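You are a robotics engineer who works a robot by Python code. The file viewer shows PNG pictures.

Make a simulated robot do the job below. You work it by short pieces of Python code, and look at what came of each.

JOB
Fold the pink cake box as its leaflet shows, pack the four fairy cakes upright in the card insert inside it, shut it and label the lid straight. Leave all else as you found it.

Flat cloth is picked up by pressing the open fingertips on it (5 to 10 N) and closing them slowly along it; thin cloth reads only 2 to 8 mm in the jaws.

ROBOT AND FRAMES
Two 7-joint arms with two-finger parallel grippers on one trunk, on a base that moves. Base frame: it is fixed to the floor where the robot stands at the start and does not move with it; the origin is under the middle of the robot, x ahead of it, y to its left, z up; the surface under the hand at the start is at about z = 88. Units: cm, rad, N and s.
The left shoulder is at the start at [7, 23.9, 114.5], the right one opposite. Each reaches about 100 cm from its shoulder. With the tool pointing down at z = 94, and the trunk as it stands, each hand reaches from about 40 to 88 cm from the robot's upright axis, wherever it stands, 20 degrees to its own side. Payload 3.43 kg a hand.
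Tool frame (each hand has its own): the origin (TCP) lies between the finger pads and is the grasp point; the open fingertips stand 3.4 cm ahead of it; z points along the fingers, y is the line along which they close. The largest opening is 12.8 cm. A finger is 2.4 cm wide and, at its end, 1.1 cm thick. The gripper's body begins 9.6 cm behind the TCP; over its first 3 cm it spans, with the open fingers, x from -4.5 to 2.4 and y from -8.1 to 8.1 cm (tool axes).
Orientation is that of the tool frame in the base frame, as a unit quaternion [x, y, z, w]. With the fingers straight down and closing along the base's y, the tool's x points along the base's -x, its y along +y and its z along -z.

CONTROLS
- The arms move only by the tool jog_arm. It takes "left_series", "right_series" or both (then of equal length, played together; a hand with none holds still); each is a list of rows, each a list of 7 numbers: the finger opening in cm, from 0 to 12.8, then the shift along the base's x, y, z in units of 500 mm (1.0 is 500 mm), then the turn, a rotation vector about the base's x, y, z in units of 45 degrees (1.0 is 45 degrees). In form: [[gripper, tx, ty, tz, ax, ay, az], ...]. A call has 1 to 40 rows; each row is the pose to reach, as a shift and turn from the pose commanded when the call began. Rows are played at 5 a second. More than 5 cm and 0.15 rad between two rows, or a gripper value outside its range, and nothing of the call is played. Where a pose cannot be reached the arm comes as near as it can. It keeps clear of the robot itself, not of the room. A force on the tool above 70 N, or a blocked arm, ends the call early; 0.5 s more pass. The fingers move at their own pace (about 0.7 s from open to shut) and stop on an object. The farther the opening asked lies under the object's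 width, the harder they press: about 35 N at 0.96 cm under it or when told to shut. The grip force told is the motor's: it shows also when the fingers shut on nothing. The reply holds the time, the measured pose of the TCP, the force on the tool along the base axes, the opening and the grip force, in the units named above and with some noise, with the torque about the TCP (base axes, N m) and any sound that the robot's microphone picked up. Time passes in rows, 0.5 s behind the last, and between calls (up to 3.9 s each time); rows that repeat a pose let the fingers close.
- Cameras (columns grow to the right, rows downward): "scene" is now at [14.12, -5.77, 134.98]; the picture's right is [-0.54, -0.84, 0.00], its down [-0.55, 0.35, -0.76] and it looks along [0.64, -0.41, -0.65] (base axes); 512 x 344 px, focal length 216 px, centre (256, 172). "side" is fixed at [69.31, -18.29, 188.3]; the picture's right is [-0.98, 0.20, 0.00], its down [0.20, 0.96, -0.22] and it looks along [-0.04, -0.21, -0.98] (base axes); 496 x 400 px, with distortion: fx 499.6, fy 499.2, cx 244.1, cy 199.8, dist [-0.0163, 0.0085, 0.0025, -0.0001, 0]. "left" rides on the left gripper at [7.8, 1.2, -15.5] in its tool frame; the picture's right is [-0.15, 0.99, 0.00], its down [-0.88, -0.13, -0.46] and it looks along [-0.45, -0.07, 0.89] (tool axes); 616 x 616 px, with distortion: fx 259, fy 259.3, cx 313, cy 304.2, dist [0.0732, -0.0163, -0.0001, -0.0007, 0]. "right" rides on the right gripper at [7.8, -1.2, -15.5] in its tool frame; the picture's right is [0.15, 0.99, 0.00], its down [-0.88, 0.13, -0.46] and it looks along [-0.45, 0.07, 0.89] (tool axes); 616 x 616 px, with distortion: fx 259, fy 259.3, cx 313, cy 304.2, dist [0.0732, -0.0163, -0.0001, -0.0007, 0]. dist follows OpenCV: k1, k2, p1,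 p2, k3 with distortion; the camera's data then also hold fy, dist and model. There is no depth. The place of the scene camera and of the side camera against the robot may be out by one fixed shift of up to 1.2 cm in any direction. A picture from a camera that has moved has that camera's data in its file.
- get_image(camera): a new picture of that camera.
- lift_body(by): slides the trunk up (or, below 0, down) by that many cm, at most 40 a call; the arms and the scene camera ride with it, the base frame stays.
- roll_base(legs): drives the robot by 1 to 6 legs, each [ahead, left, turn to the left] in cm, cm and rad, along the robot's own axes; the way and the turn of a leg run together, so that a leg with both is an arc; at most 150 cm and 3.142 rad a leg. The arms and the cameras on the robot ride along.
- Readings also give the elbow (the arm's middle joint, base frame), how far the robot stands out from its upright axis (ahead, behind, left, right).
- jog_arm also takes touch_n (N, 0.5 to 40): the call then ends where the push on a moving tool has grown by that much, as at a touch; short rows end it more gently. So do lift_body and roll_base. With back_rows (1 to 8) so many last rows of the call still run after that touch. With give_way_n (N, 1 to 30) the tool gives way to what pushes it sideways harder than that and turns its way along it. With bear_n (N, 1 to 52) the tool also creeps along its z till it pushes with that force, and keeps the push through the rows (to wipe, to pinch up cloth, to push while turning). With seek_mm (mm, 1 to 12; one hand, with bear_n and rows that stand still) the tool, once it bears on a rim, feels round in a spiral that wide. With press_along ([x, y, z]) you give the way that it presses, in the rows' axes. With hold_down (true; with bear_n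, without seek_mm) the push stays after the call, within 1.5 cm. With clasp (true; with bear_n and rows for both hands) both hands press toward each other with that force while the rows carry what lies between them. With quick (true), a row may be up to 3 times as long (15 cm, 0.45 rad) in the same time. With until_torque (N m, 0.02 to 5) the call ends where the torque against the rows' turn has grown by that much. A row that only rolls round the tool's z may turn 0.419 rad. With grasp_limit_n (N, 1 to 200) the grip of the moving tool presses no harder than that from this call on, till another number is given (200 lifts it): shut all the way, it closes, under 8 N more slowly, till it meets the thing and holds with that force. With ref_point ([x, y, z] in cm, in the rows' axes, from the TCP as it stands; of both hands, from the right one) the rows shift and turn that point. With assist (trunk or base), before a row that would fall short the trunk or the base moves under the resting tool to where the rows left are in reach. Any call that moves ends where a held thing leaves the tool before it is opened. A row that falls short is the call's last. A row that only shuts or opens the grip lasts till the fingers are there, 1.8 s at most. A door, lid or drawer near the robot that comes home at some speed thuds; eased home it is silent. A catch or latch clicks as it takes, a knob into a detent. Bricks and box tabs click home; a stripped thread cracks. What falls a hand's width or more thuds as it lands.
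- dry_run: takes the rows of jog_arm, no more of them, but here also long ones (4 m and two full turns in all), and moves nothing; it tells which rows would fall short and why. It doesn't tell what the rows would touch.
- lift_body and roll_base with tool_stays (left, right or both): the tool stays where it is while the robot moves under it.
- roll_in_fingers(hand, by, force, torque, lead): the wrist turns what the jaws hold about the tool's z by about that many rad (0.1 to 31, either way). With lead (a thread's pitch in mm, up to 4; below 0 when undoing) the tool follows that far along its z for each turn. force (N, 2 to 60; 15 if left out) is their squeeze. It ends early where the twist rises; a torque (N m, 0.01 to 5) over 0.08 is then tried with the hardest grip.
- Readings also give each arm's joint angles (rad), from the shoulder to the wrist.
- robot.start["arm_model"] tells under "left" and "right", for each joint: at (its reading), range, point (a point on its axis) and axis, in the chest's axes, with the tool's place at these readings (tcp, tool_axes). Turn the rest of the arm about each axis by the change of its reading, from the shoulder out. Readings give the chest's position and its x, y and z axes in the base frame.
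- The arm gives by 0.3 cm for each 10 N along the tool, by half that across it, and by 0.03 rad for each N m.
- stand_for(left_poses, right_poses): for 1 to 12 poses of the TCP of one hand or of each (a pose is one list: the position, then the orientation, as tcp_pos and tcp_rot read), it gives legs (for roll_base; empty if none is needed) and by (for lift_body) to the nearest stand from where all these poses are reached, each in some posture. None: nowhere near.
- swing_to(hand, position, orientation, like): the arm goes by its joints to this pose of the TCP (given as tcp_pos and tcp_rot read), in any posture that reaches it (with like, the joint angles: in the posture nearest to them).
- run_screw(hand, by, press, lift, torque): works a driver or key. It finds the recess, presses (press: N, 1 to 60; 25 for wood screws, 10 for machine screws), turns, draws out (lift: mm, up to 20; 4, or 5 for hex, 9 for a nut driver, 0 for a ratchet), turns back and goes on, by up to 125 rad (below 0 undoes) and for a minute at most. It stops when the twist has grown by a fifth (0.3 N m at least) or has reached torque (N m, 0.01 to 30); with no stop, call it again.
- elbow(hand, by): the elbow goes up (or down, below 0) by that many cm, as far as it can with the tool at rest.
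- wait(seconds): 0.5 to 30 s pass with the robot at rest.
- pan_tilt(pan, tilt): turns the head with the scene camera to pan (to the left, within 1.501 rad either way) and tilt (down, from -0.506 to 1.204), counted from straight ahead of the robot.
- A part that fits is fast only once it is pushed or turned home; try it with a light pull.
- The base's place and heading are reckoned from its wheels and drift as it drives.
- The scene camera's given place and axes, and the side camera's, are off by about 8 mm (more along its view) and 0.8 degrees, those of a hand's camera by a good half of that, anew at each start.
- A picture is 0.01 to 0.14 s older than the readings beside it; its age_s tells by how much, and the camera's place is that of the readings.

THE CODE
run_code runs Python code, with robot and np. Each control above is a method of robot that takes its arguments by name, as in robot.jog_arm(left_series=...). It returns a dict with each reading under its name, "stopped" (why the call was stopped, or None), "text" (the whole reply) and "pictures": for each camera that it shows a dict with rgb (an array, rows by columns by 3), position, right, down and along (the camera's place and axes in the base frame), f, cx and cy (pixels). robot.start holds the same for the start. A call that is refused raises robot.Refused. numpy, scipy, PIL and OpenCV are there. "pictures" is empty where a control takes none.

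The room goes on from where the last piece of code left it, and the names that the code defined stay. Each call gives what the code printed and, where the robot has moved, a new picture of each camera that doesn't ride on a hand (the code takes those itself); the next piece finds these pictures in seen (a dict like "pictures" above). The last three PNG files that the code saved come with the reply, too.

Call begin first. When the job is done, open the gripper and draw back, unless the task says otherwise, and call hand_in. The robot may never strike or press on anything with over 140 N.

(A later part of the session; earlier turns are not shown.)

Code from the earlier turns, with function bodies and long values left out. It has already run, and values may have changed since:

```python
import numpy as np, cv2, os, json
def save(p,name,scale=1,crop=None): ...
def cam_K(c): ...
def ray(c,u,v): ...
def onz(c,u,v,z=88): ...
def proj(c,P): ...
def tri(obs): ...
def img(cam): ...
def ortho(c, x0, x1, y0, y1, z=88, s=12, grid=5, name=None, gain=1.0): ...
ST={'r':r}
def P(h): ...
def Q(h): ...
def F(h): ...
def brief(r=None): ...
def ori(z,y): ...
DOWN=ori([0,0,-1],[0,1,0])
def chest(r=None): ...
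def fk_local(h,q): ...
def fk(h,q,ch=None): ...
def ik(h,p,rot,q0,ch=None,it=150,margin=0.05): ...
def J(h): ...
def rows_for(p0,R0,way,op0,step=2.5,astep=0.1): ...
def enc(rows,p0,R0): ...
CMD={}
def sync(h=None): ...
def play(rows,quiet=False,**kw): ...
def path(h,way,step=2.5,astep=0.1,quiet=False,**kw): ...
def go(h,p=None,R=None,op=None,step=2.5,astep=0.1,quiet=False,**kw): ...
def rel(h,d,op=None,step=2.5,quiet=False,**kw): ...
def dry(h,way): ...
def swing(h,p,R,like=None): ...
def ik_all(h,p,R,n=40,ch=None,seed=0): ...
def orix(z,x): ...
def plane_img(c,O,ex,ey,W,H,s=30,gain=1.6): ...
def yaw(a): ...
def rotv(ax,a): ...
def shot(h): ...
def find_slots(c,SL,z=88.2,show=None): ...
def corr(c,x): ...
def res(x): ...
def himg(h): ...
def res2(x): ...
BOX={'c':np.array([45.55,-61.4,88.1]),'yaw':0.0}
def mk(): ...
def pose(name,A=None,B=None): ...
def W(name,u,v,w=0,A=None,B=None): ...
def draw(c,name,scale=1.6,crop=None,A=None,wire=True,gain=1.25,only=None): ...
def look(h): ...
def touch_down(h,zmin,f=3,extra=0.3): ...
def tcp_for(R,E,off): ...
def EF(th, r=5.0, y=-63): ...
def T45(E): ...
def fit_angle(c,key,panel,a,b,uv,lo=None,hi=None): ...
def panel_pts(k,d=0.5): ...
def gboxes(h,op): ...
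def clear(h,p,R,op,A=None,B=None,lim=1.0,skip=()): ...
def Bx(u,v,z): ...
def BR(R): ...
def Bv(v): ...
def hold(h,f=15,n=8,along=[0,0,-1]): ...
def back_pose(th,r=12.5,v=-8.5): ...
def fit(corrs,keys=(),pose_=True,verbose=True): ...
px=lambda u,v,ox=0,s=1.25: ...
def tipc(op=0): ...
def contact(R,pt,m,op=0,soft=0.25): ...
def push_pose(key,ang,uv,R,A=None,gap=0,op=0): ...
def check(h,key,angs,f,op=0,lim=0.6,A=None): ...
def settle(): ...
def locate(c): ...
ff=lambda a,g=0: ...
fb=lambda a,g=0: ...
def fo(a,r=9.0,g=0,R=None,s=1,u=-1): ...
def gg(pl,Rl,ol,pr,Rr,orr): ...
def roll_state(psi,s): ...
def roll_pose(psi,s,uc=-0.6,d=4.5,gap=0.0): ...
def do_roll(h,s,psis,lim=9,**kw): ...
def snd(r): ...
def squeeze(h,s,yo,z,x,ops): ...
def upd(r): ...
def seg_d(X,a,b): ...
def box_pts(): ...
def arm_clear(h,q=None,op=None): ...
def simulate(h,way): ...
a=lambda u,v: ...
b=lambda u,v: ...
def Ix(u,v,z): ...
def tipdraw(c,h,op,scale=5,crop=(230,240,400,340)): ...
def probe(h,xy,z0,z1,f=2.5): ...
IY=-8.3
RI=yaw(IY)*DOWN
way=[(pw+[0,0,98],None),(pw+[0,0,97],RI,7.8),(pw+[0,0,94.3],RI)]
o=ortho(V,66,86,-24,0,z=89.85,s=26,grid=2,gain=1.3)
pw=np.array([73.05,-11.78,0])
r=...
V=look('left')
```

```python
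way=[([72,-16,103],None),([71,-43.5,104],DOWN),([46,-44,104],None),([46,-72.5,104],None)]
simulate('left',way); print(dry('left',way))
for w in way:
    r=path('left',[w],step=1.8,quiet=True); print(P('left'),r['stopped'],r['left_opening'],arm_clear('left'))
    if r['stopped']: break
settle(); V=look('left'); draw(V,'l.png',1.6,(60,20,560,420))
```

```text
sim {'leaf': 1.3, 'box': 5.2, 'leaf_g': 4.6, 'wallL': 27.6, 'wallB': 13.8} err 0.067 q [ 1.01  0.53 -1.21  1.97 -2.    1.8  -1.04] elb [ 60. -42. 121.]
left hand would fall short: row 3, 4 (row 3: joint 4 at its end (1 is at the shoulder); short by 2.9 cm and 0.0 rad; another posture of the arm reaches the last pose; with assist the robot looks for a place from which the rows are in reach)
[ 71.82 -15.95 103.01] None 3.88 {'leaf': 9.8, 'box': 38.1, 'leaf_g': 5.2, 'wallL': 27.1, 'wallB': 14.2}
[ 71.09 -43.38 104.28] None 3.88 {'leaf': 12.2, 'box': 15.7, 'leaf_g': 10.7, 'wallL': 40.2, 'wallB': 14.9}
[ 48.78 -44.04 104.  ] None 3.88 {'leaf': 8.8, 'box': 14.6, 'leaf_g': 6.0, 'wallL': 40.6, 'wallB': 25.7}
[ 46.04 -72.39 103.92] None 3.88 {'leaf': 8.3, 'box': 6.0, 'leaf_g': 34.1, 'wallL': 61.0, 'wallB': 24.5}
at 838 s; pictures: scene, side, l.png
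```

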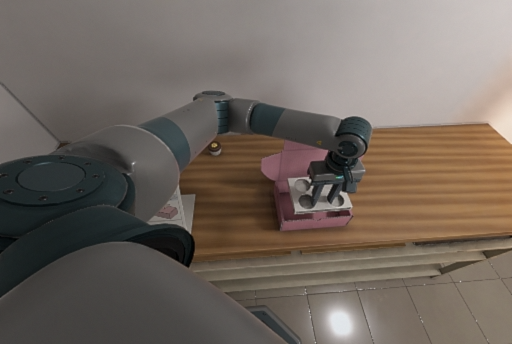

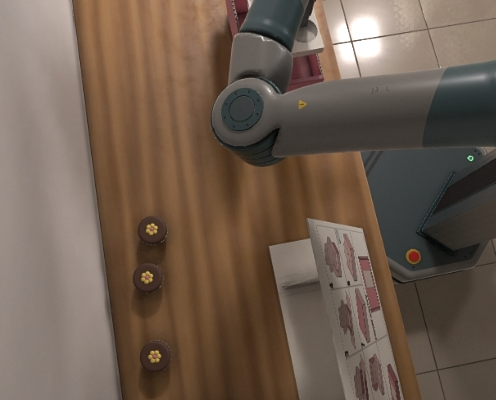

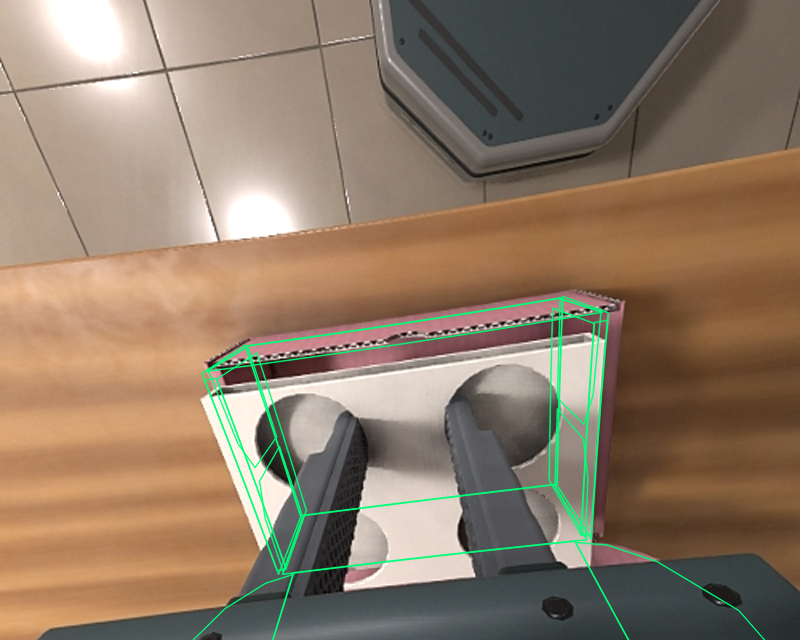

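```python
q=lambda u,v,s=1.6,ox=60,oy=20:(u/s+ox-0.2,v/s+oy-0.2)
fit([(V,'oR',(-7.85,-19.0,-0.15),q(205,363)),(V,'oL',(-7.85,19.0,-0.15),q(624,302)),(V,'base',(-7.85,-11.7,-0.15),q(249,338)),(V,'base',(-7.85,11.7,-0.15),q(575,290))])
r=upd(robot.elbow(hand='left',by=20)); sync(); brief(); print(arm_clear('left'))
simulate('left',[(Bx(-3,0,4.3),BR(DOWN))])
for px_ in ((201,398),(607,335)): print(onz(V,*q(*px_),P('left')[2]-2.15)-P('left'))
```

```text
[ 50.51 -71.92  -0.37] rms 0.053
t 839.8 stopped: None
  left p [ 46.08 -72.39 103.88] z [-0.01  0.01 -1.  ] y [-0.    1.    0.01] F [ 0.4  0.3 -0.2] op 3.88 g 8.0 elb [ 63. -48. 144.] q [ 1.7   0.48 -2.14  1.99 -1.68  1.06 -0.84]
  right p [ 16.81 -85.69 135.03] z [ 0. -0. -1.] y [ 0.7  -0.71  0.  ] F [-0.2 -0.3  0.4] op 5.94 g 0.1 elb [  -8. -108.  151.] q [ 1.82  0.74 -1.28  2.32 -1.12  1.77  0.08]
{'leaf': 24.7, 'box': 8.2, 'leaf_g': 34.0, 'wallL': 60.9, 'wallB': 22.8}
sim {'leaf': 20.4, 'box': 2.5, 'leaf_g': 33.5, 'wallL': 60.9, 'wallB': 23.0} err 0.0 q [ 1.5   0.44 -2.22  1.81 -1.84  0.94 -0.87] elb [ 62. -50. 136.]
[-3.297 -8.807 -2.15 ]
[-3.472  8.784 -2.15 ]
at 840 s; pictures: scene, side
```

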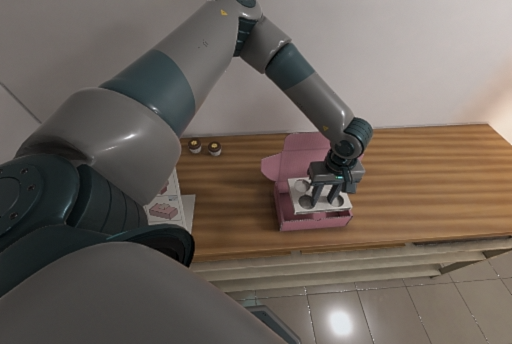

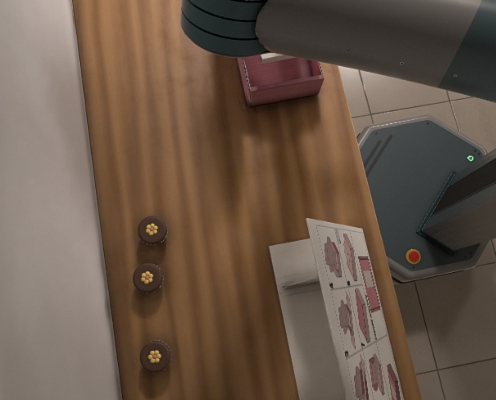

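```python
RB=yaw(BOX['yaw']-0.5)*DOWN
go('left',Bx(-2.75,0,14),RB,step=1,quiet=True)
r=go('left',Bx(-2.75,0,7),step=0.5,touch_n=3,quiet=True); print(r['stopped'],P('left'),arm_clear('left'))
if not r['stopped']:
    r=go('left',Bx(-2.75,0,3.9),step=0.2,touch_n=2.5,quiet=True); print(r['stopped'],P('left'),arm_clear('left'))
V=look('left'); draw(V,'l.png',1.6,(60,20,560,420),only=['base','F'])
```

```text
None [ 47.74 -71.92  95.16] {'leaf': 21.3, 'box': 4.1, 'leaf_g': 33.1, 'wallL': 60.9, 'wallB': 23.1}
stopped in row 16 (left hand): the force on the tool changed by as much as was asked; the commanded pose now lies on the row's line, as far along as the tool got [ 47.71 -71.81  92.41] {'leaf': 19.2, 'box': 2.3, 'leaf_g': 33.3, 'wallL': 61.1, 'wallB': 23.0}
at 848 s; pictures: scene, side, l.png
```

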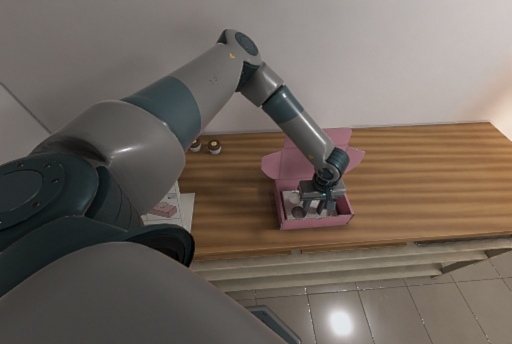

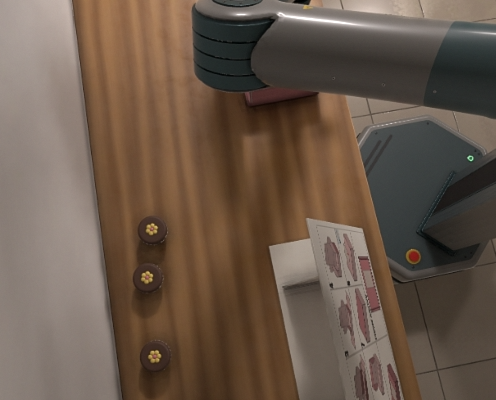

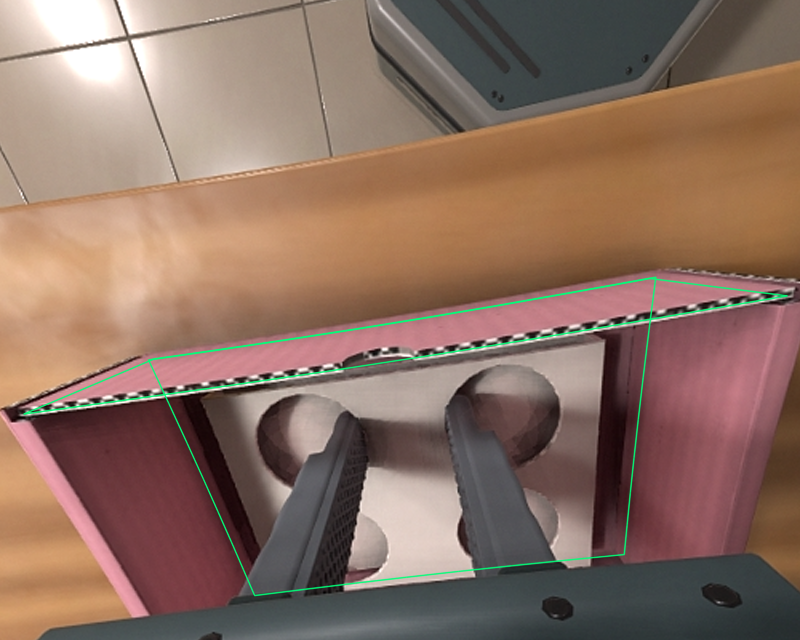

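```python
sync('left'); r=path('left',[(None,None,6.8)]*5,quiet=True)
go('left',CMD['left'][0]+[0,0,4],step=0.6,quiet=True); go('left',Bx(-1,0,15),op=12.8,quiet=True); settle()
V=look('left'); o=ortho(V,40,62,-86,-58,z=90.15,s=24,grid=2,gain=1.4)
save(np.hstack([draw(V,None,1.32,(60,20,560,420),only=['base','F']),o]),'o.png'); print(P('left'),arm_clear('left'))
```

```text
[ 49.41 -71.98 103.07] {'leaf': 22.8, 'box': 4.8, 'leaf_g': 33.0, 'wallL': 61.1, 'wallB': 21.8}
at 853 s; pictures: scene, side, o.png
```

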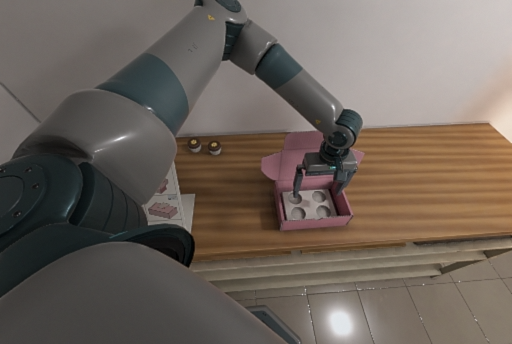

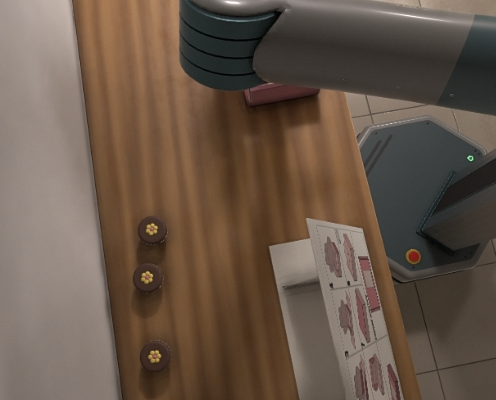

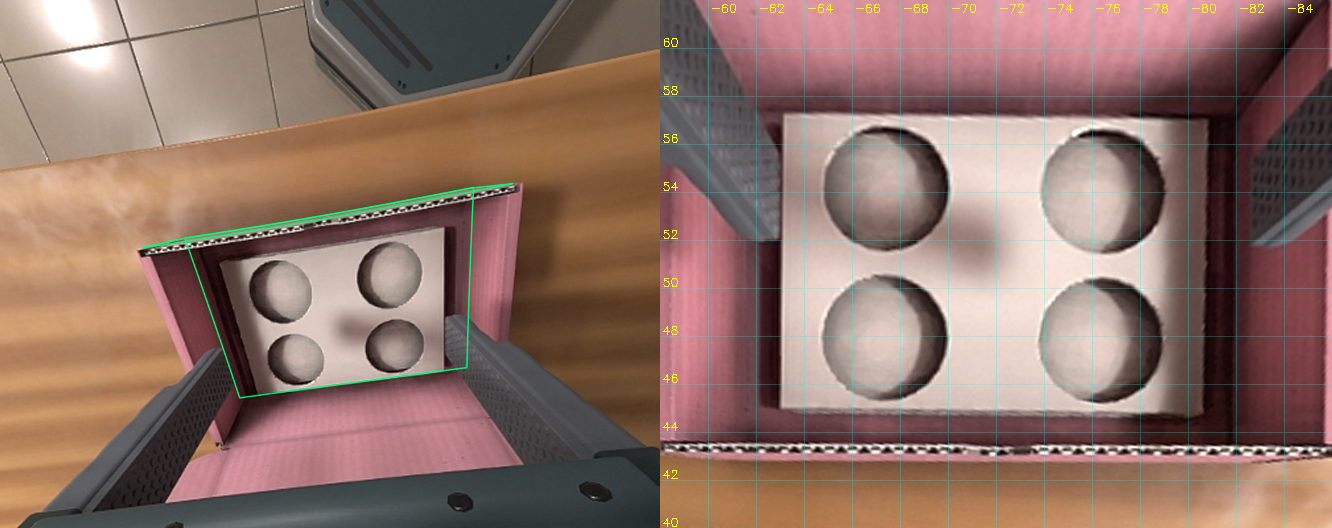

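```python
HOLES={'BL':[54.15,-67.4],'BR':[54.05,-76.4],'FL':[47.95,-67.35],'FR':[47.85,-76.35]}
RC=rotv([0,1,0],-18)*DOWN
for k,(x,y) in HOLES.items():
    p=np.array([x,y,92.8])-RC.apply([0,0,1.7]); print(k,clear('left',p,RC,6.6,lim=0.8)); simulate('left',[(p+[0,0,8],RC,6.6),(p,RC)])
way=[([47,-66,108],None),([52,-46,116],None),([66,-44,112],None),([82,-26,104],yaw(90)*DOWN)]
simulate('left',way); print(dry('left',way))
```

```text
BL []
sim {'leaf': 20.4, 'box': 3.8, 'leaf_g': 29.0, 'wallL': 61.1, 'wallB': 21.9} err 0.0 q [ 1.55  0.5  -2.29  1.98 -2.15  1.17 -0.63] elb [ 64. -47. 138.]
BR []
sim {'leaf': 23.1, 'box': 4.3, 'leaf_g': 35.8, 'wallL': 61.1, 'wallB': 23.1} err 0.0 q [ 1.54  0.33 -2.23  1.73 -2.    1.14 -0.75] elb [ 60. -54. 138.]
FL []
sim {'leaf': 21.6, 'box': 7.1, 'leaf_g': 29.1, 'wallL': 61.1, 'wallB': 22.5} err 0.001 q [ 1.54  0.4  -2.29  2.07 -2.17  1.24 -0.45] elb [ 62. -51. 137.]
FR []
sim {'leaf': 24.5, 'box': 7.8, 'leaf_g': 36.0, 'wallL': 61.1, 'wallB': 23.8} err 0.0 q [ 1.54  0.25 -2.23  1.82 -2.02  1.19 -0.59] elb [ 59. -57. 137.]
sim {'leaf': 13.9, 'box': 6.0, 'leaf_g': 6.3, 'wallL': 34.6, 'wallB': 4.0} err 0.0 q [ 1.94  1.51 -2.34  1.51 -1.52  1.17 -0.79] elb [ 58.  -7. 140.]
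every row is in reach
at 853 s; pictures: scene, side
```

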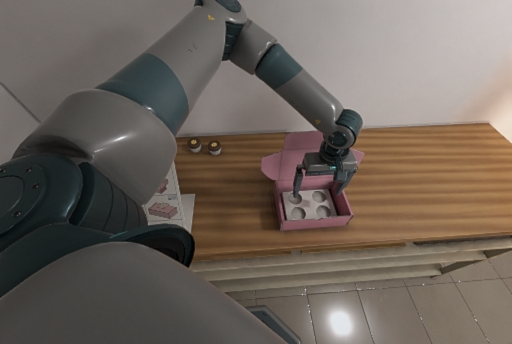

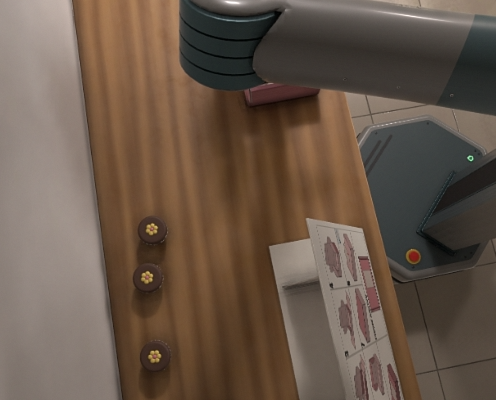

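```python
def route(h,way,step=2.0):
    for w in way:
        r=path(h,[w],step=step,quiet=True); c=arm_clear(h)
        if r['stopped'] or min(c.values())<2: print('ATTN',P(h),r['stopped'],c)
        if r['stopped']: return False
    return True
route('left',[([47,-66,108],None),([52,-46,116],None),([66,-44,112],None),([80.5,-25,102],yaw(90)*DOWN)]); settle()
W1=look('left')
route('left',[([80.5,-33,102],yaw(45)*DOWN),([80.6,-36.8,99],RC,7.5)]); settle()
W2=look('left'); print(P('left'),arm_clear('left'))
save(np.hstack([draw(W1,None,2.4,(60,30,380,330),wire=False),draw(W2,None,2.4,(200,150,520,450),wire=False)]),'l.png')
```

```text
[ 80.64 -36.75  99.1 ] {'leaf': 10.5, 'box': 20.3, 'leaf_g': 7.7, 'wallL': 38.9, 'wallB': 12.8}
at 872 s; pictures: scene, side, l.png
```

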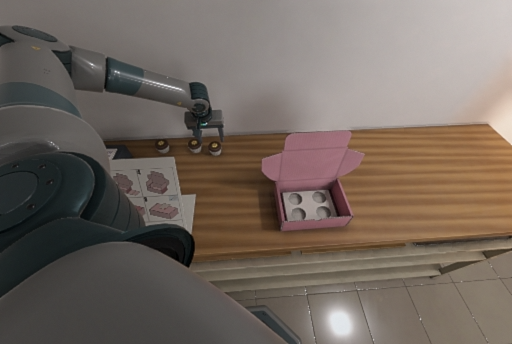

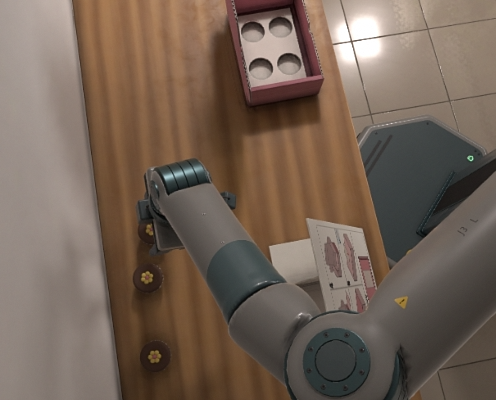

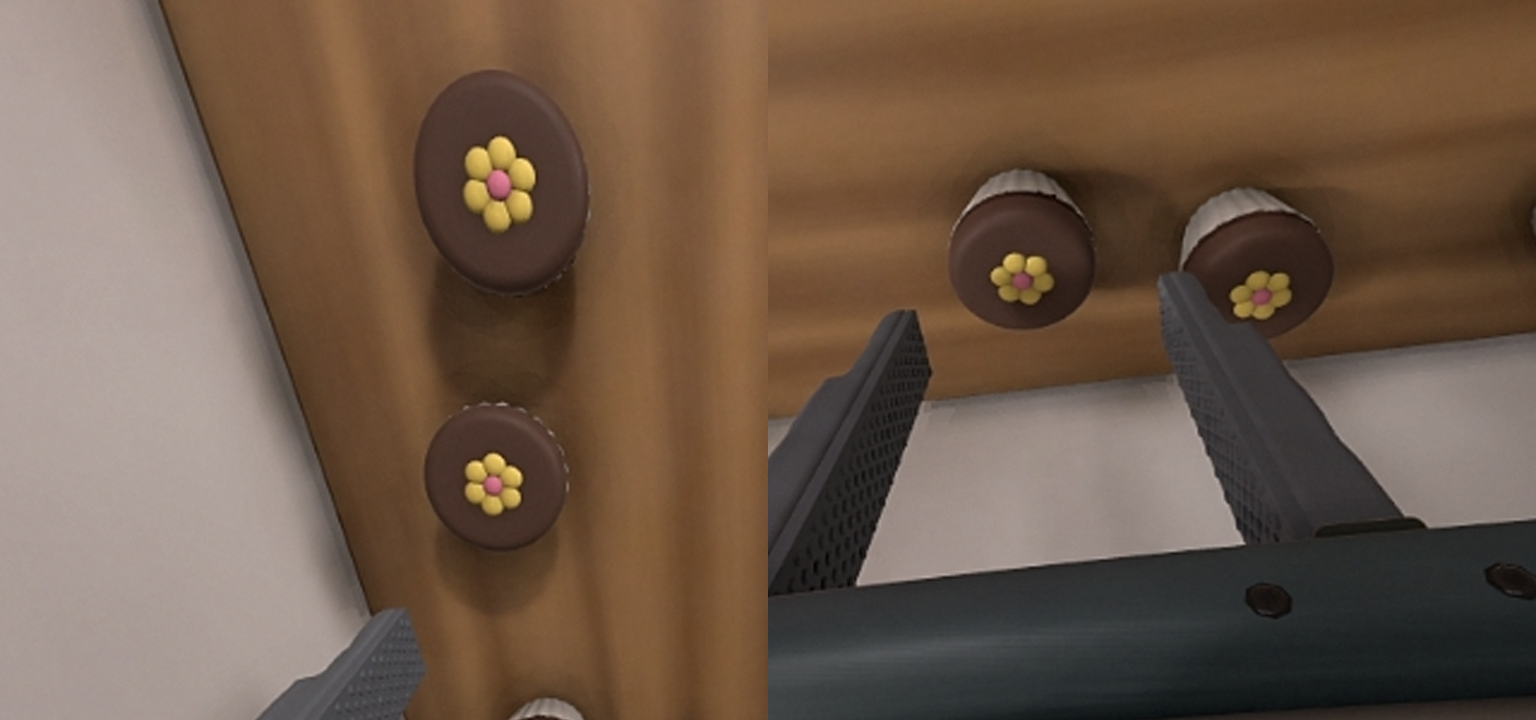

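```python
a=lambda u,v:(u/2.4+60-0.29,v/2.4+30-0.29); b=lambda u,v:((u-768)/2.4+200-0.29,v/2.4+150-0.29)
print(tri([(W1,*a(498,184)),(W2,*b(1022,282))]),tri([(W1,*a(493,485)),(W2,*b(1261,297))]))
print('foot front',onz(W2,*b(1020,169),88),onz(W2,*b(1243,187),88))
for z in (91.5,92.2): print(z,onz(W1,*a(414,170),z),onz(W1,*a(588,190),z),onz(W1,*a(492,69),z),onz(W1,*a(512,293),z),'|',onz(W2,*b(948,256),z),onz(W2,*b(1096,256),z))
print(onz(W2,*b(1022,282),93.2),onz(W2,*b(1022,282),93.6),W2['position'],W1['position'])
```

```text
(array([ 82.521, -37.643,  92.128]), [0.024931331926272723, 0.024931331926263543]) (array([ 84.93 , -28.48 ,  92.121]), [0.055602201443093136, 0.055602201443099776])
foot front [ 80.102 -37.226  88.   ] [ 82.454 -28.294  88.   ]
91.5 [ 85.22  -38.477  91.5  ] [ 79.68  -37.215  91.5  ] [ 82.126 -40.447  91.5  ] [ 82.819 -34.79   91.5  ] | [ 81.305 -40.248  91.5  ] [ 82.264 -34.688  91.5  ]
92.2 [ 85.069 -38.338  92.2  ] [ 79.678 -37.11   92.2  ] [ 82.058 -40.255  92.2  ] [ 82.733 -34.749  92.2  ] | [ 80.837 -40.077  92.2  ] [ 81.762 -34.713  92.2  ]
[ 81.708 -37.495  93.2  ] [ 81.406 -37.449  93.6  ] [ 68.05  -35.415 111.325] [ 79.589 -33.277 117.596]
at 872 s; pictures: none, as the robot has not moved
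```

```python
def pick_cake(h,xy,R=RC,zc=91.15):
    p=np.array([xy[0],xy[1],zc])-R.apply([0,0,2.35])
    go(h,p+[0,0,5],R,op=7.4,quiet=True,step=1.5); upd(robot.wait(seconds=0.5)); sync(h)
    r=go(h,p+[0,0,3.5],R,quiet=True); r=go(h,p,step=0.35,touch_n=2.5,quiet=True); print('down',P(h),p,r['stopped'])
    if r['stopped']: return False
    path(h,[(None,None,6.3)]*2+[(None,None,4.6)]*8,quiet=True,grasp_limit_n=4); upd(robot.wait(seconds=1)); r=ST['r']; print('grip',r[h+'_opening'],r[h+'_grasp_force'],F(h))
    ST['gz']=P(h)[2]; ST['gp']=P(h); ST['off']=np.r_[xy,0]-np.r_[P(h)[:2],0]
    if not 4.9<r[h+'_opening']<6: return False
    rel(h,[0,0,3],step=0.4,quiet=True); upd(robot.wait(seconds=1)); r=ST['r']; print('up',r[h+'_opening'],r[h+'_grasp_force'],F(h)); return True
ok=pick_cake('left',[82.25,-37.5])
V=look('left'); draw(V,'l.png',2.4,(180,170,460,400),wire=False)
```

```text
down [ 81.36 -37.52  93.43] [ 81.524 -37.5    93.385] None
grip 5.62 5.1 [ 0.3  0.4 -1.1]
up 5.62 5.3 [-0.1 -0.4 -0.3]
at 884 s; pictures: scene, side, l.png
```

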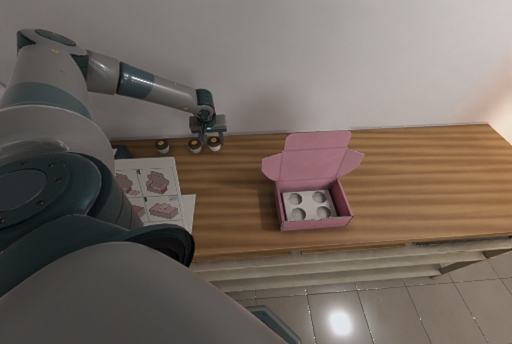

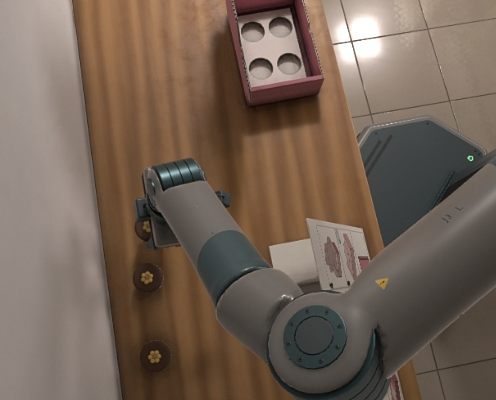

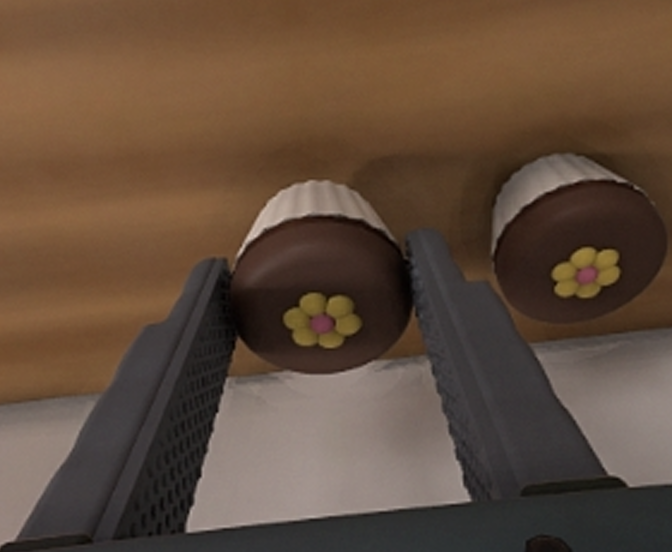

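```python
def to_box(k,first=None):
    x,y=HOLES[k]; p=np.array([x,y,0])-ST['off']
    way=[(CMD['left'][0]*[1,1,0]+[0,0,103],None),([72,-45.5,105],None),([53,-46,107],None),([48.5,-58,105],None)]
    if not route('left',way,step=1.6): return
    if ST['r']['left_elbow'][2]<140: upd(robot.elbow(hand='left',by=float(146-ST['r']['left_elbow'][2]))); sync('left')
    route('left',[([48.5,y,104],None),(p+[0,0,102],None),(p+[0,0,97.5],None)],step=1.2); settle(); print(P('left'),ST['r']['left_opening'],arm_clear('left'))
to_box('BR')
V=look('left'); o=ortho(V,42,62,-84,-60,z=90.15,s=26,grid=2,gain=1.4)
save(np.hstack([draw(V,None,2.0,(170,150,490,410),wire=False),o]),'o.png')
```

```text
[ 53.26 -76.63  97.5 ] 5.62 {'leaf': 23.7, 'box': 5.7, 'leaf_g': 37.8, 'wallL': 61.0, 'wallB': 25.0}
at 904 s; pictures: scene, side, o.png
```

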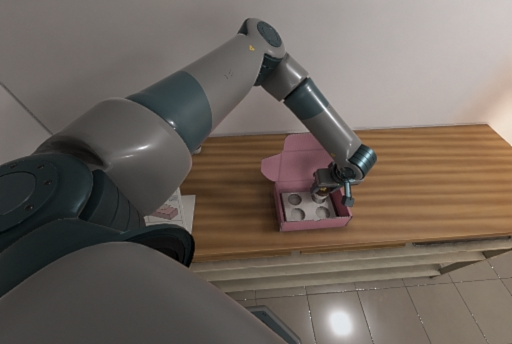

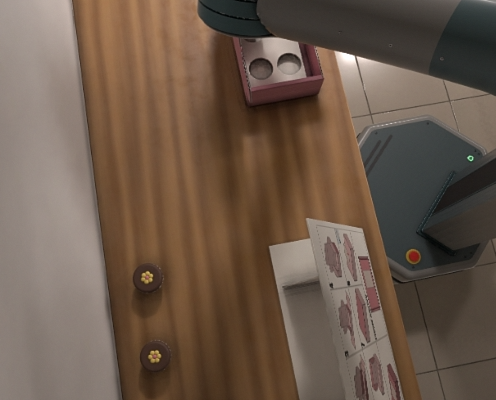

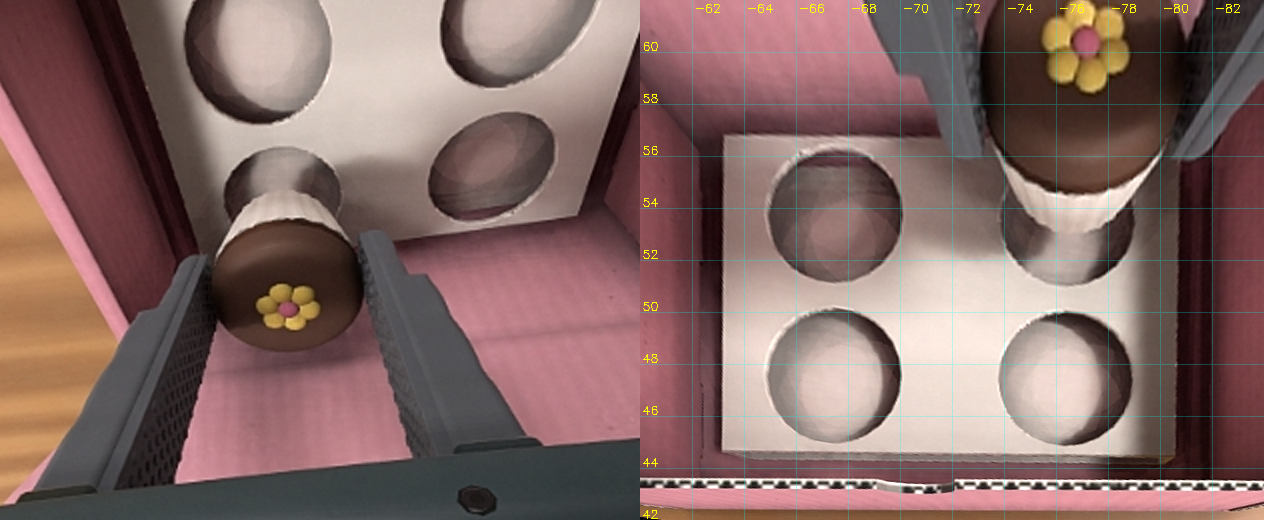

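```python
HOLES={'BL':[53.75,-67.45],'BR':[53.65,-76.4],'FL':[47.55,-67.45],'FR':[47.45,-76.35]}
b=lambda u,v:(u/2+170-0.25,v/2+150-0.25)
zf=P('left')[2]-(ST['gz']-88)
ft=onz(V,*b(281,190),zf); fl=onz(V,*b(288,309),zf+4.3); print(ft,fl,ft-P('left'),fl-P('left'),ST['off'])
def place_cake(k,off,h='left'):
    x,y=HOLES[k]; tgt=np.array([x-off[0],y-off[1],0]); zl=ST['gz']+0.57
    e=CMD[h][0]-P(h)
    go(h,tgt+[0,0,zl+2.3],quiet=True,step=0.8); upd(robot.wait(seconds=0.5))
    d=tgt-P(h); d[2]=0; print('err',d); rel(h,d,quiet=True) if np.abs(d).max()>0.08 else None
    r=go(h,CMD[h][0]*[1,1,0]+[0,0,zl-0.45],step=0.15,touch_n=1.8,quiet=True); print('placed at',P(h),'expected z',round(zl,2),r['stopped'] is not None,F(h),r[h+'_opening'])
off=np.array([(ft[0]+2.2+fl[0])/2,fl[1]])-P('left')[:2]; print(off)
place_cake('BR',off)
V=look('left'); draw(V,'l.png',2.0,(170,150,490,410),wire=False)
```

```text
[ 51.803 -76.306  92.07 ] [ 54.055 -76.56   96.37 ] [-1.457  0.324 -5.44 ] [ 0.795  0.07  -1.14 ] [0.93 0.04 0.  ]
[0.769 0.07 ]
err [ 0.111 -0.2    0.   ]
placed at [ 52.85 -76.44  93.86] expected z 94.01 True [ 0.6 -0.1 -0.3] 5.62
at 911 s; pictures: scene, side, l.png
```

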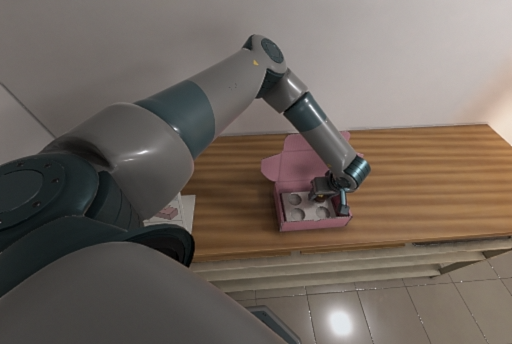

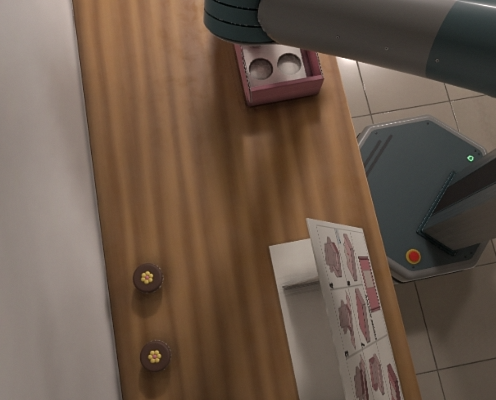

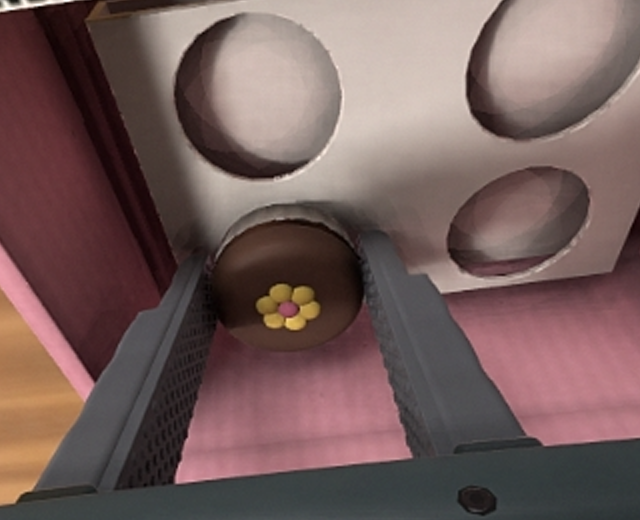

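```python
def release(h='left'):
    sync(h); path(h,[(None,None,6.8)]*5,quiet=True)
    rel(h,[-0.7,0,4],step=0.6,quiet=True); go(h,[48.5,CMD[h][0][1],104],step=1.5,quiet=True)
release(); Vb=look('left')
route('left',[([48.5,-58,105],None,7.4),([53,-46,107],None),([72,-45.5,105],None),([80,-28.4,101],None),([83.0,-28.4,99],None)]); settle()
V=look('left'); print(P('left'),arm_clear('left'))
def flowers(c,z=92.35):
    im=c['rgb'].astype(int); R_,G_,B_=im[...,0],im[...,1],im[...,2]
    yel=((R_>1.0*G_)&(G_>1.55*B_)&(G_>0.72*R_)&(R_>70)).astype(np.uint8)
    yel=cv2.morphologyEx(yel,cv2.MORPH_CLOSE,np.ones((5,5),np.uint8))
    n,lab,st,cen=cv2.connectedComponentsWithStats(yel); out=[]
    for i in range(1,n):
        if 80<st[i,4]<3000 and 0.5<st[i,2]/st[i,3]<2: out.append((np.round(cen[i],1),st[i,4],onz(c,*cen[i],z)))
    return out
for f in flowers(V): print(f)
save(np.hstack([draw(Vb,None,2.0,(170,100,490,360),wire=False),draw(V,None,2.0,(170,130,490,390),wire=False)]),'l.png')
```

```text
[ 82.91 -28.43  98.88] {'leaf': 11.3, 'box': 28.0, 'leaf_g': 9.8, 'wallL': 34.5, 'wallB': 10.3}
(array([465.1,   5.1]), np.int32(139), array([ 70.828, -19.344,  92.35 ]))
(array([506.6,   4.3]), np.int32(96), array([ 71.104, -17.402,  92.35 ]))
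(array([305.2,  14.3]), np.int32(146), array([ 70.005, -26.809,  92.35 ]))
(array([495.4,  88.7]), np.int32(1417), array([ 74.233, -16.775,  92.35 ]))
(array([427. ,  96.8]), np.int32(793), array([ 73.945, -20.485,  92.35 ]))
(array([364.4,  97.6]), np.int32(158), array([ 73.412, -23.991,  92.35 ]))
(array([387.4, 107.9]), np.int32(186), array([ 74.078, -22.662,  92.35 ]))
(array([563.4, 102.7]), np.int32(81), array([ 75.566, -12.647,  92.35 ]))
(array([237.6, 113.4]), np.int32(183), array([ 73.079, -31.231,  92.35 ]))
(array([589.7, 153.6]), np.int32(303), array([78.754, -9.466, 92.35 ]))
(array([522.2, 149.1]), np.int32(90), array([ 77.686, -13.926,  92.35 ]))
(array([347.5, 175.4]), np.int32(712), array([ 77.306, -25.077,  92.35 ]))
(array([239.4, 189.5]), np.int32(289), array([ 77.098, -32.591,  92.35 ]))
(array([380. , 222.6]), np.int32(405), array([ 81.18 , -22.679,  92.35 ]))
(array([216.6, 242.9]), np.int32(328), array([ 80.847, -35.813,  92.35 ]))
(array([262.4, 245.5]), np.int32(306), array([ 81.653, -32.286,  92.35 ]))
(array([478.2, 251.9]), np.int32(377), array([ 85.477, -14.135,  92.35 ]))
(array([310.6, 266.9]), np.int32(347), array([ 84.482, -28.678,  92.35 ]))
at 928 s; pictures: scene, side, l.png
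```

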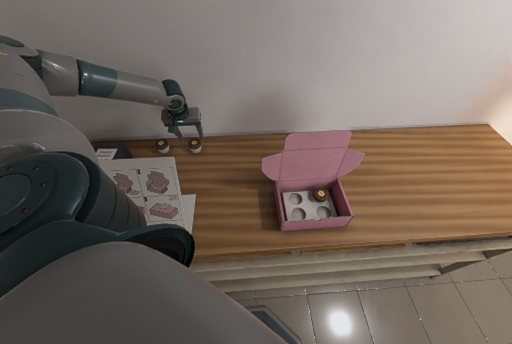

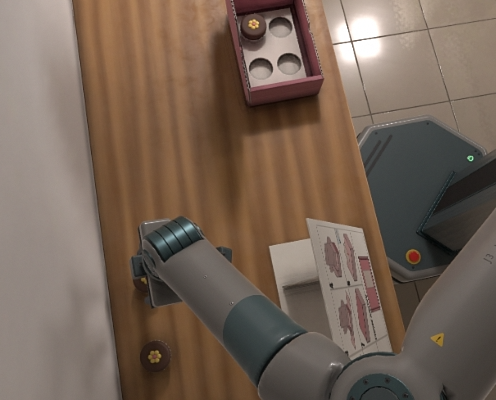

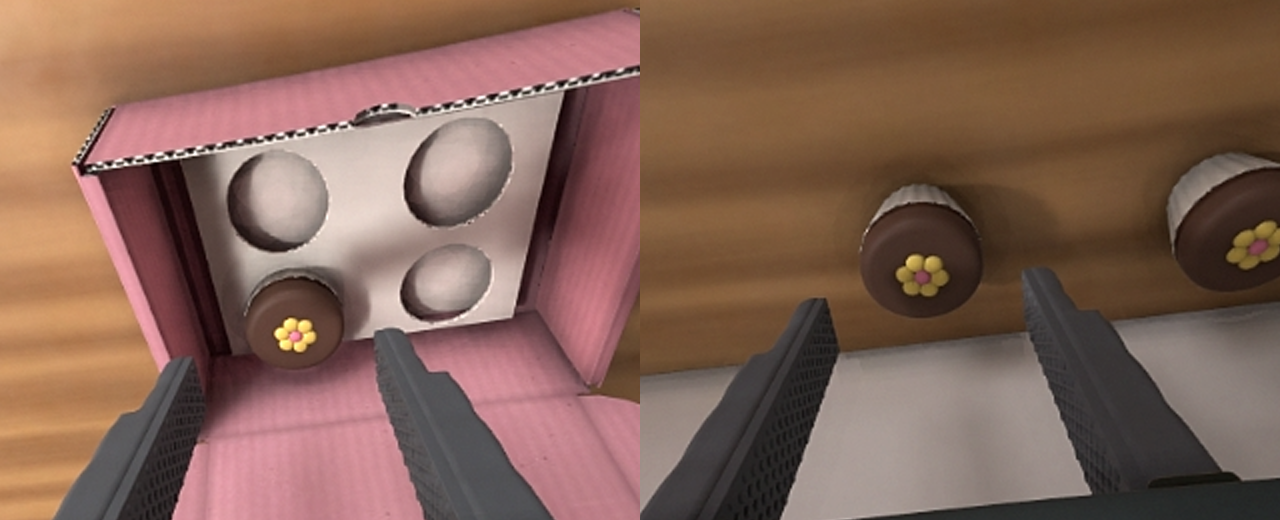

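```python
def flower(c,xy,z):
    s=25; o=ortho(c,xy[0]-2.5,xy[0]+2.5,xy[1]-2.5,xy[1]+2.5,z=z,s=s,grid=0).astype(float)
    g=o[...,1]-o[...,2]; m=(g>0.55*g.max()).astype(np.uint8); m=cv2.morphologyEx(m,cv2.MORPH_CLOSE,np.ones((9,9),np.uint8))
    n,lab,st,cen=cv2.connectedComponentsWithStats(m); i=1+np.argmin([np.linalg.norm(cen[j]-2.5*s)+(1e3 if st[j,4]<500 else 0) for j in range(1,n)])
    u=st[i,0]+st[i,2]/2; v=st[i,1]+st[i,3]/2
    return np.array([xy[0]+2.5-v/s,xy[1]+2.5-u/s]),(st[i,2]/s,st[i,3]/s)
xy,sz=flower(V,[84.6,-28.6],92.25); print(xy,sz)
if pick_cake('left',xy):
    to_box('BL')
    V=look('left'); zf=P('left')[2]-(ST['gz']-88); fl,sz=flower(V,P('left')[:2]+[0.8,0],zf+4.25); off=fl-P('left')[:2]; print('off',off,sz)
    o=ortho(V,42,62,-84,-60,z=90.15,s=26,grid=2,gain=1.4)
    save(np.hstack([draw(V,None,2.0,(170,150,490,410),wire=False),o]),'o.png')
```

```text
[ 84.58 -28.72] (np.float64(2.12), np.float64(2.24))
down [ 84.03 -28.73  93.52] [ 83.854 -28.72   93.385] None
grip 5.65 2.6 [ 0.4 -0.9  0.9]
up 5.65 2.5 [ 0.7 -0.3  0. ]
[ 53.18 -67.35  97.5 ] 5.65 {'leaf': 20.0, 'box': 5.4, 'leaf_g': 28.6, 'wallL': 61.0, 'wallB': 21.7}
off [ 0.72 -0.14] (np.float64(2.16), np.float64(2.44))
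at 960 s; pictures: scene, side, o.png
```

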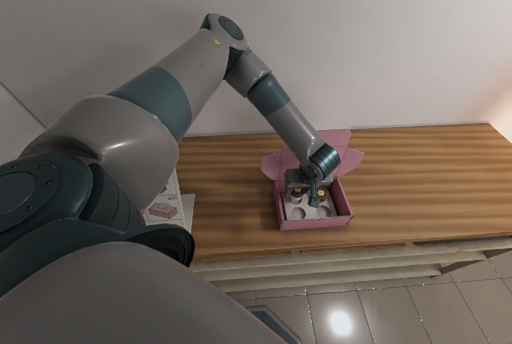

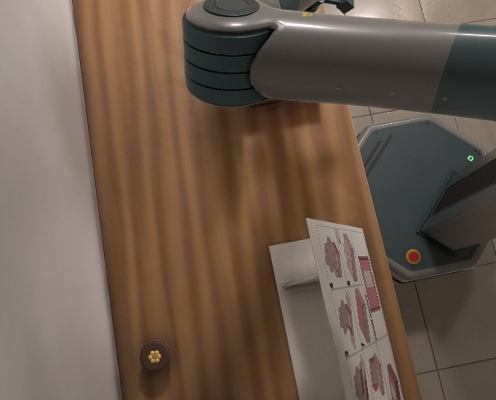

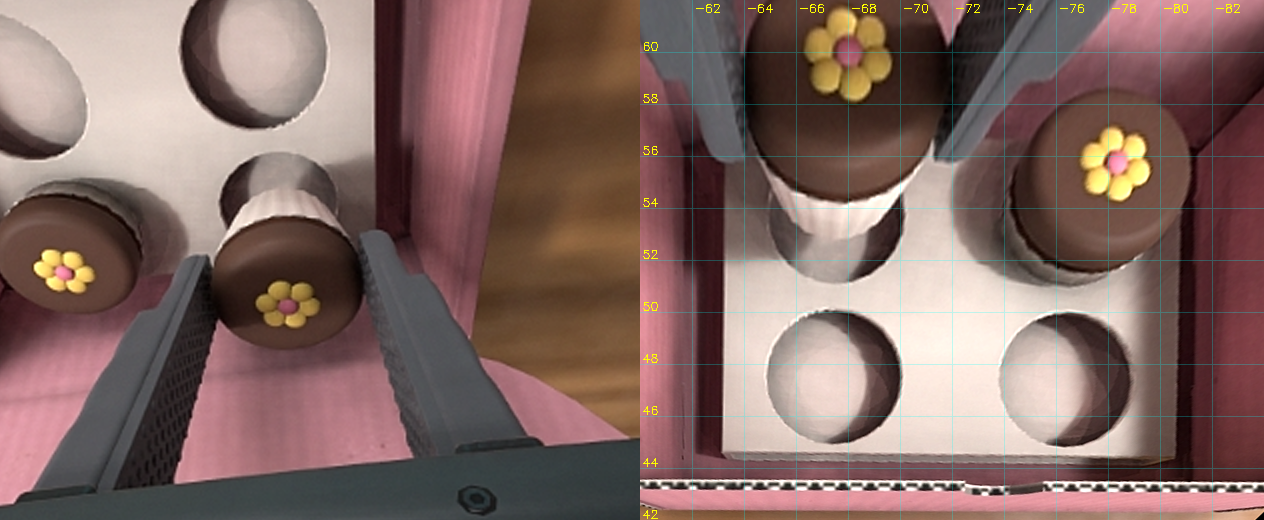

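```python
place_cake('BL',np.array([0.66,-0.08]))
if abs(P('left')[2]-ST['gz']-0.45)<0.45:
    release(); Vb=look('left')
    route('left',[([48.5,-58,105],None,7.4),([53,-46,107],None),([72,-45.5,105],None),([80,-28.4,102],None),([83.8,-14.2,99],None)]); settle()
    V=look('left'); print(P('left'),arm_clear('left')); xy,sz=flower(V,[85.4,-14.2],92.25); print(xy,sz)
    save(np.hstack([draw(Vb,None,2.0,(150,100,470,360),wire=False),draw(V,None,2.0,(170,130,490,390),wire=False)]),'l.png')
```

```text
err [-0.15  0.06  0.  ]
placed at [ 52.8  -67.34  93.88] expected z 94.09 True [ 0.1  0.4 -0.4] 5.65
[ 83.72 -14.03  99.08] {'leaf': 10.4, 'box': 40.2, 'leaf_g': 10.6, 'wallL': 28.4, 'wallB': 9.4}
[ 85.76 -14.32] (np.float64(2.12), np.float64(2.36))
at 983 s; pictures: scene, side, l.png
```

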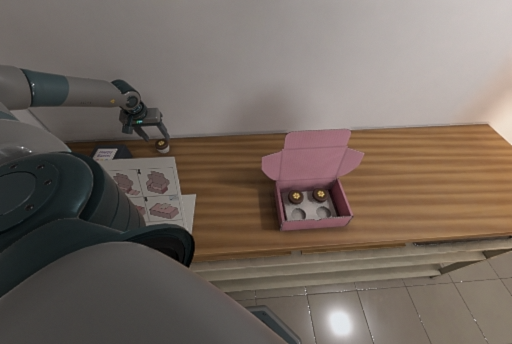

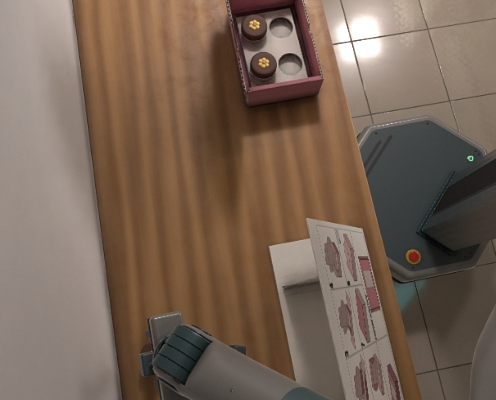

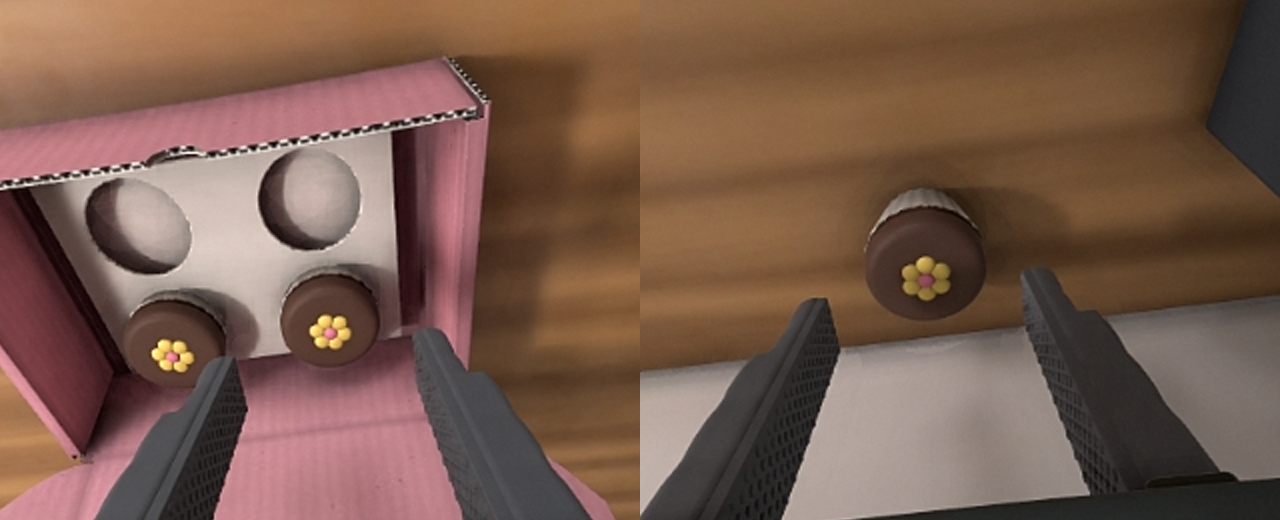

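```python
if pick_cake('left',xy):
    route('left',[([80,-20,103],None)],step=1.6)
    to_box('FR')
    V=look('left'); zf=P('left')[2]-(ST['gz']-88); fl,sz=flower(V,P('left')[:2]+[0.8,0],zf+4.25); off=fl-P('left')[:2]; print('off',off,sz)
    o=ortho(V,42,62,-84,-60,z=90.15,s=26,grid=2,gain=1.4)
    save(np.hstack([draw(V,None,2.0,(170,150,490,410),wire=False),o]),'o.png')
```

```text
down [ 84.93 -14.49  93.43] [ 85.034 -14.32   93.385] None
grip 5.64 6.4 [0.6 0.1 2.2]
up 5.64 6.4 [-1.1 -1.  -1.3]
[ 46.59 -76.3   97.43] 5.62 {'leaf': 23.6, 'box': 8.7, 'leaf_g': 37.9, 'wallL': 61.0, 'wallB': 26.3}
off [ 0.86 -0.16] (np.float64(2.12), np.float64(2.4))
at 1017 s; pictures: scene, side, o.png
```

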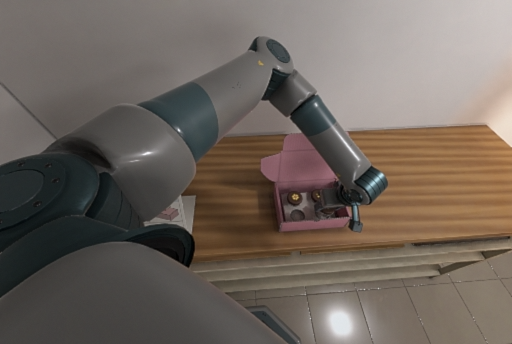

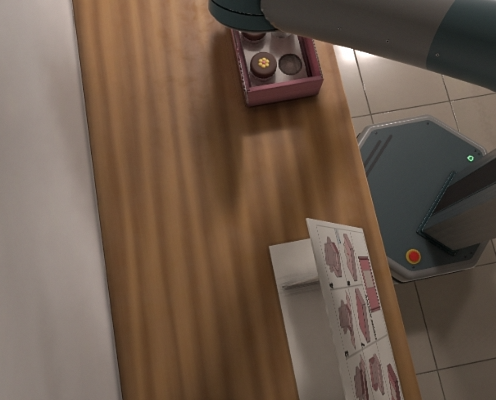

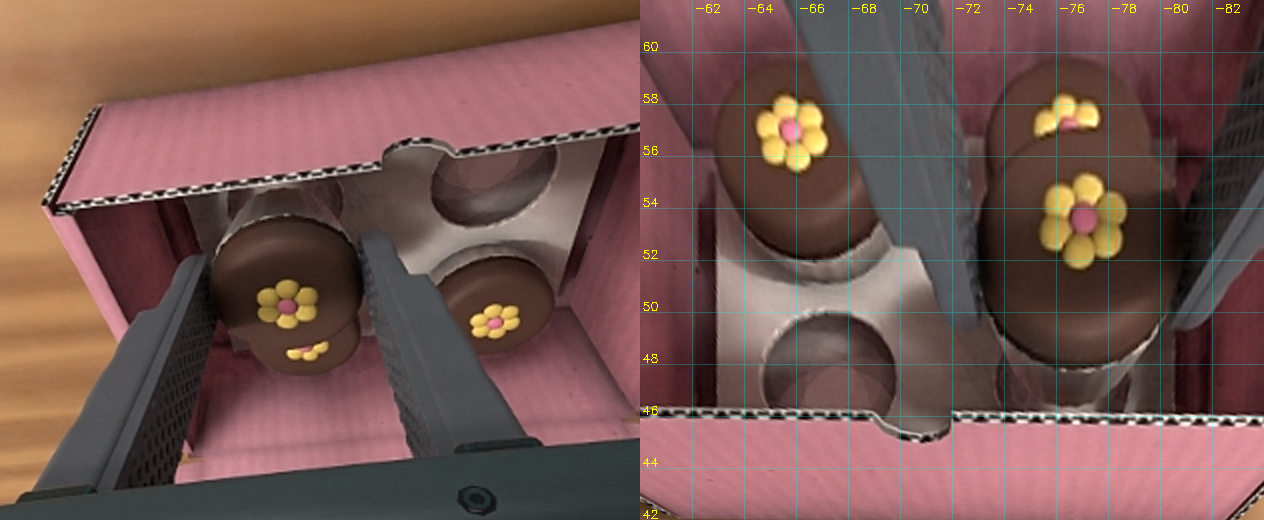

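```python
HOLES['FR']=[47.3,-76.27]; HOLES['FL']=[47.38,-67.32]
place_cake('FR',np.array([0.8,-0.1]))
if abs(P('left')[2]-ST['gz']-0.45)<0.45:
    release(); go('left',Bx(-1,0,16),DOWN,op=12.8,quiet=True); settle(); V=look('left')
    draw(V,'l.png',2.0,(130,110,500,380),wire=False)
print(ST['r']['robot x, y, heading'],ST['r']['stands out'],ST['r']['chest position'])
```

```text
err [ 0.01 -0.09  0.  ]
placed at [ 46.53 -76.48  93.92] expected z 94.01 True [ 0.2  0.8 -0.5] 5.62
[1.1, -44.16, -0.799] [60.3, 29.9, 53.1, 58.4] [1.51, -44.69, 142.5]
at 1031 s; pictures: scene, side, l.png
```

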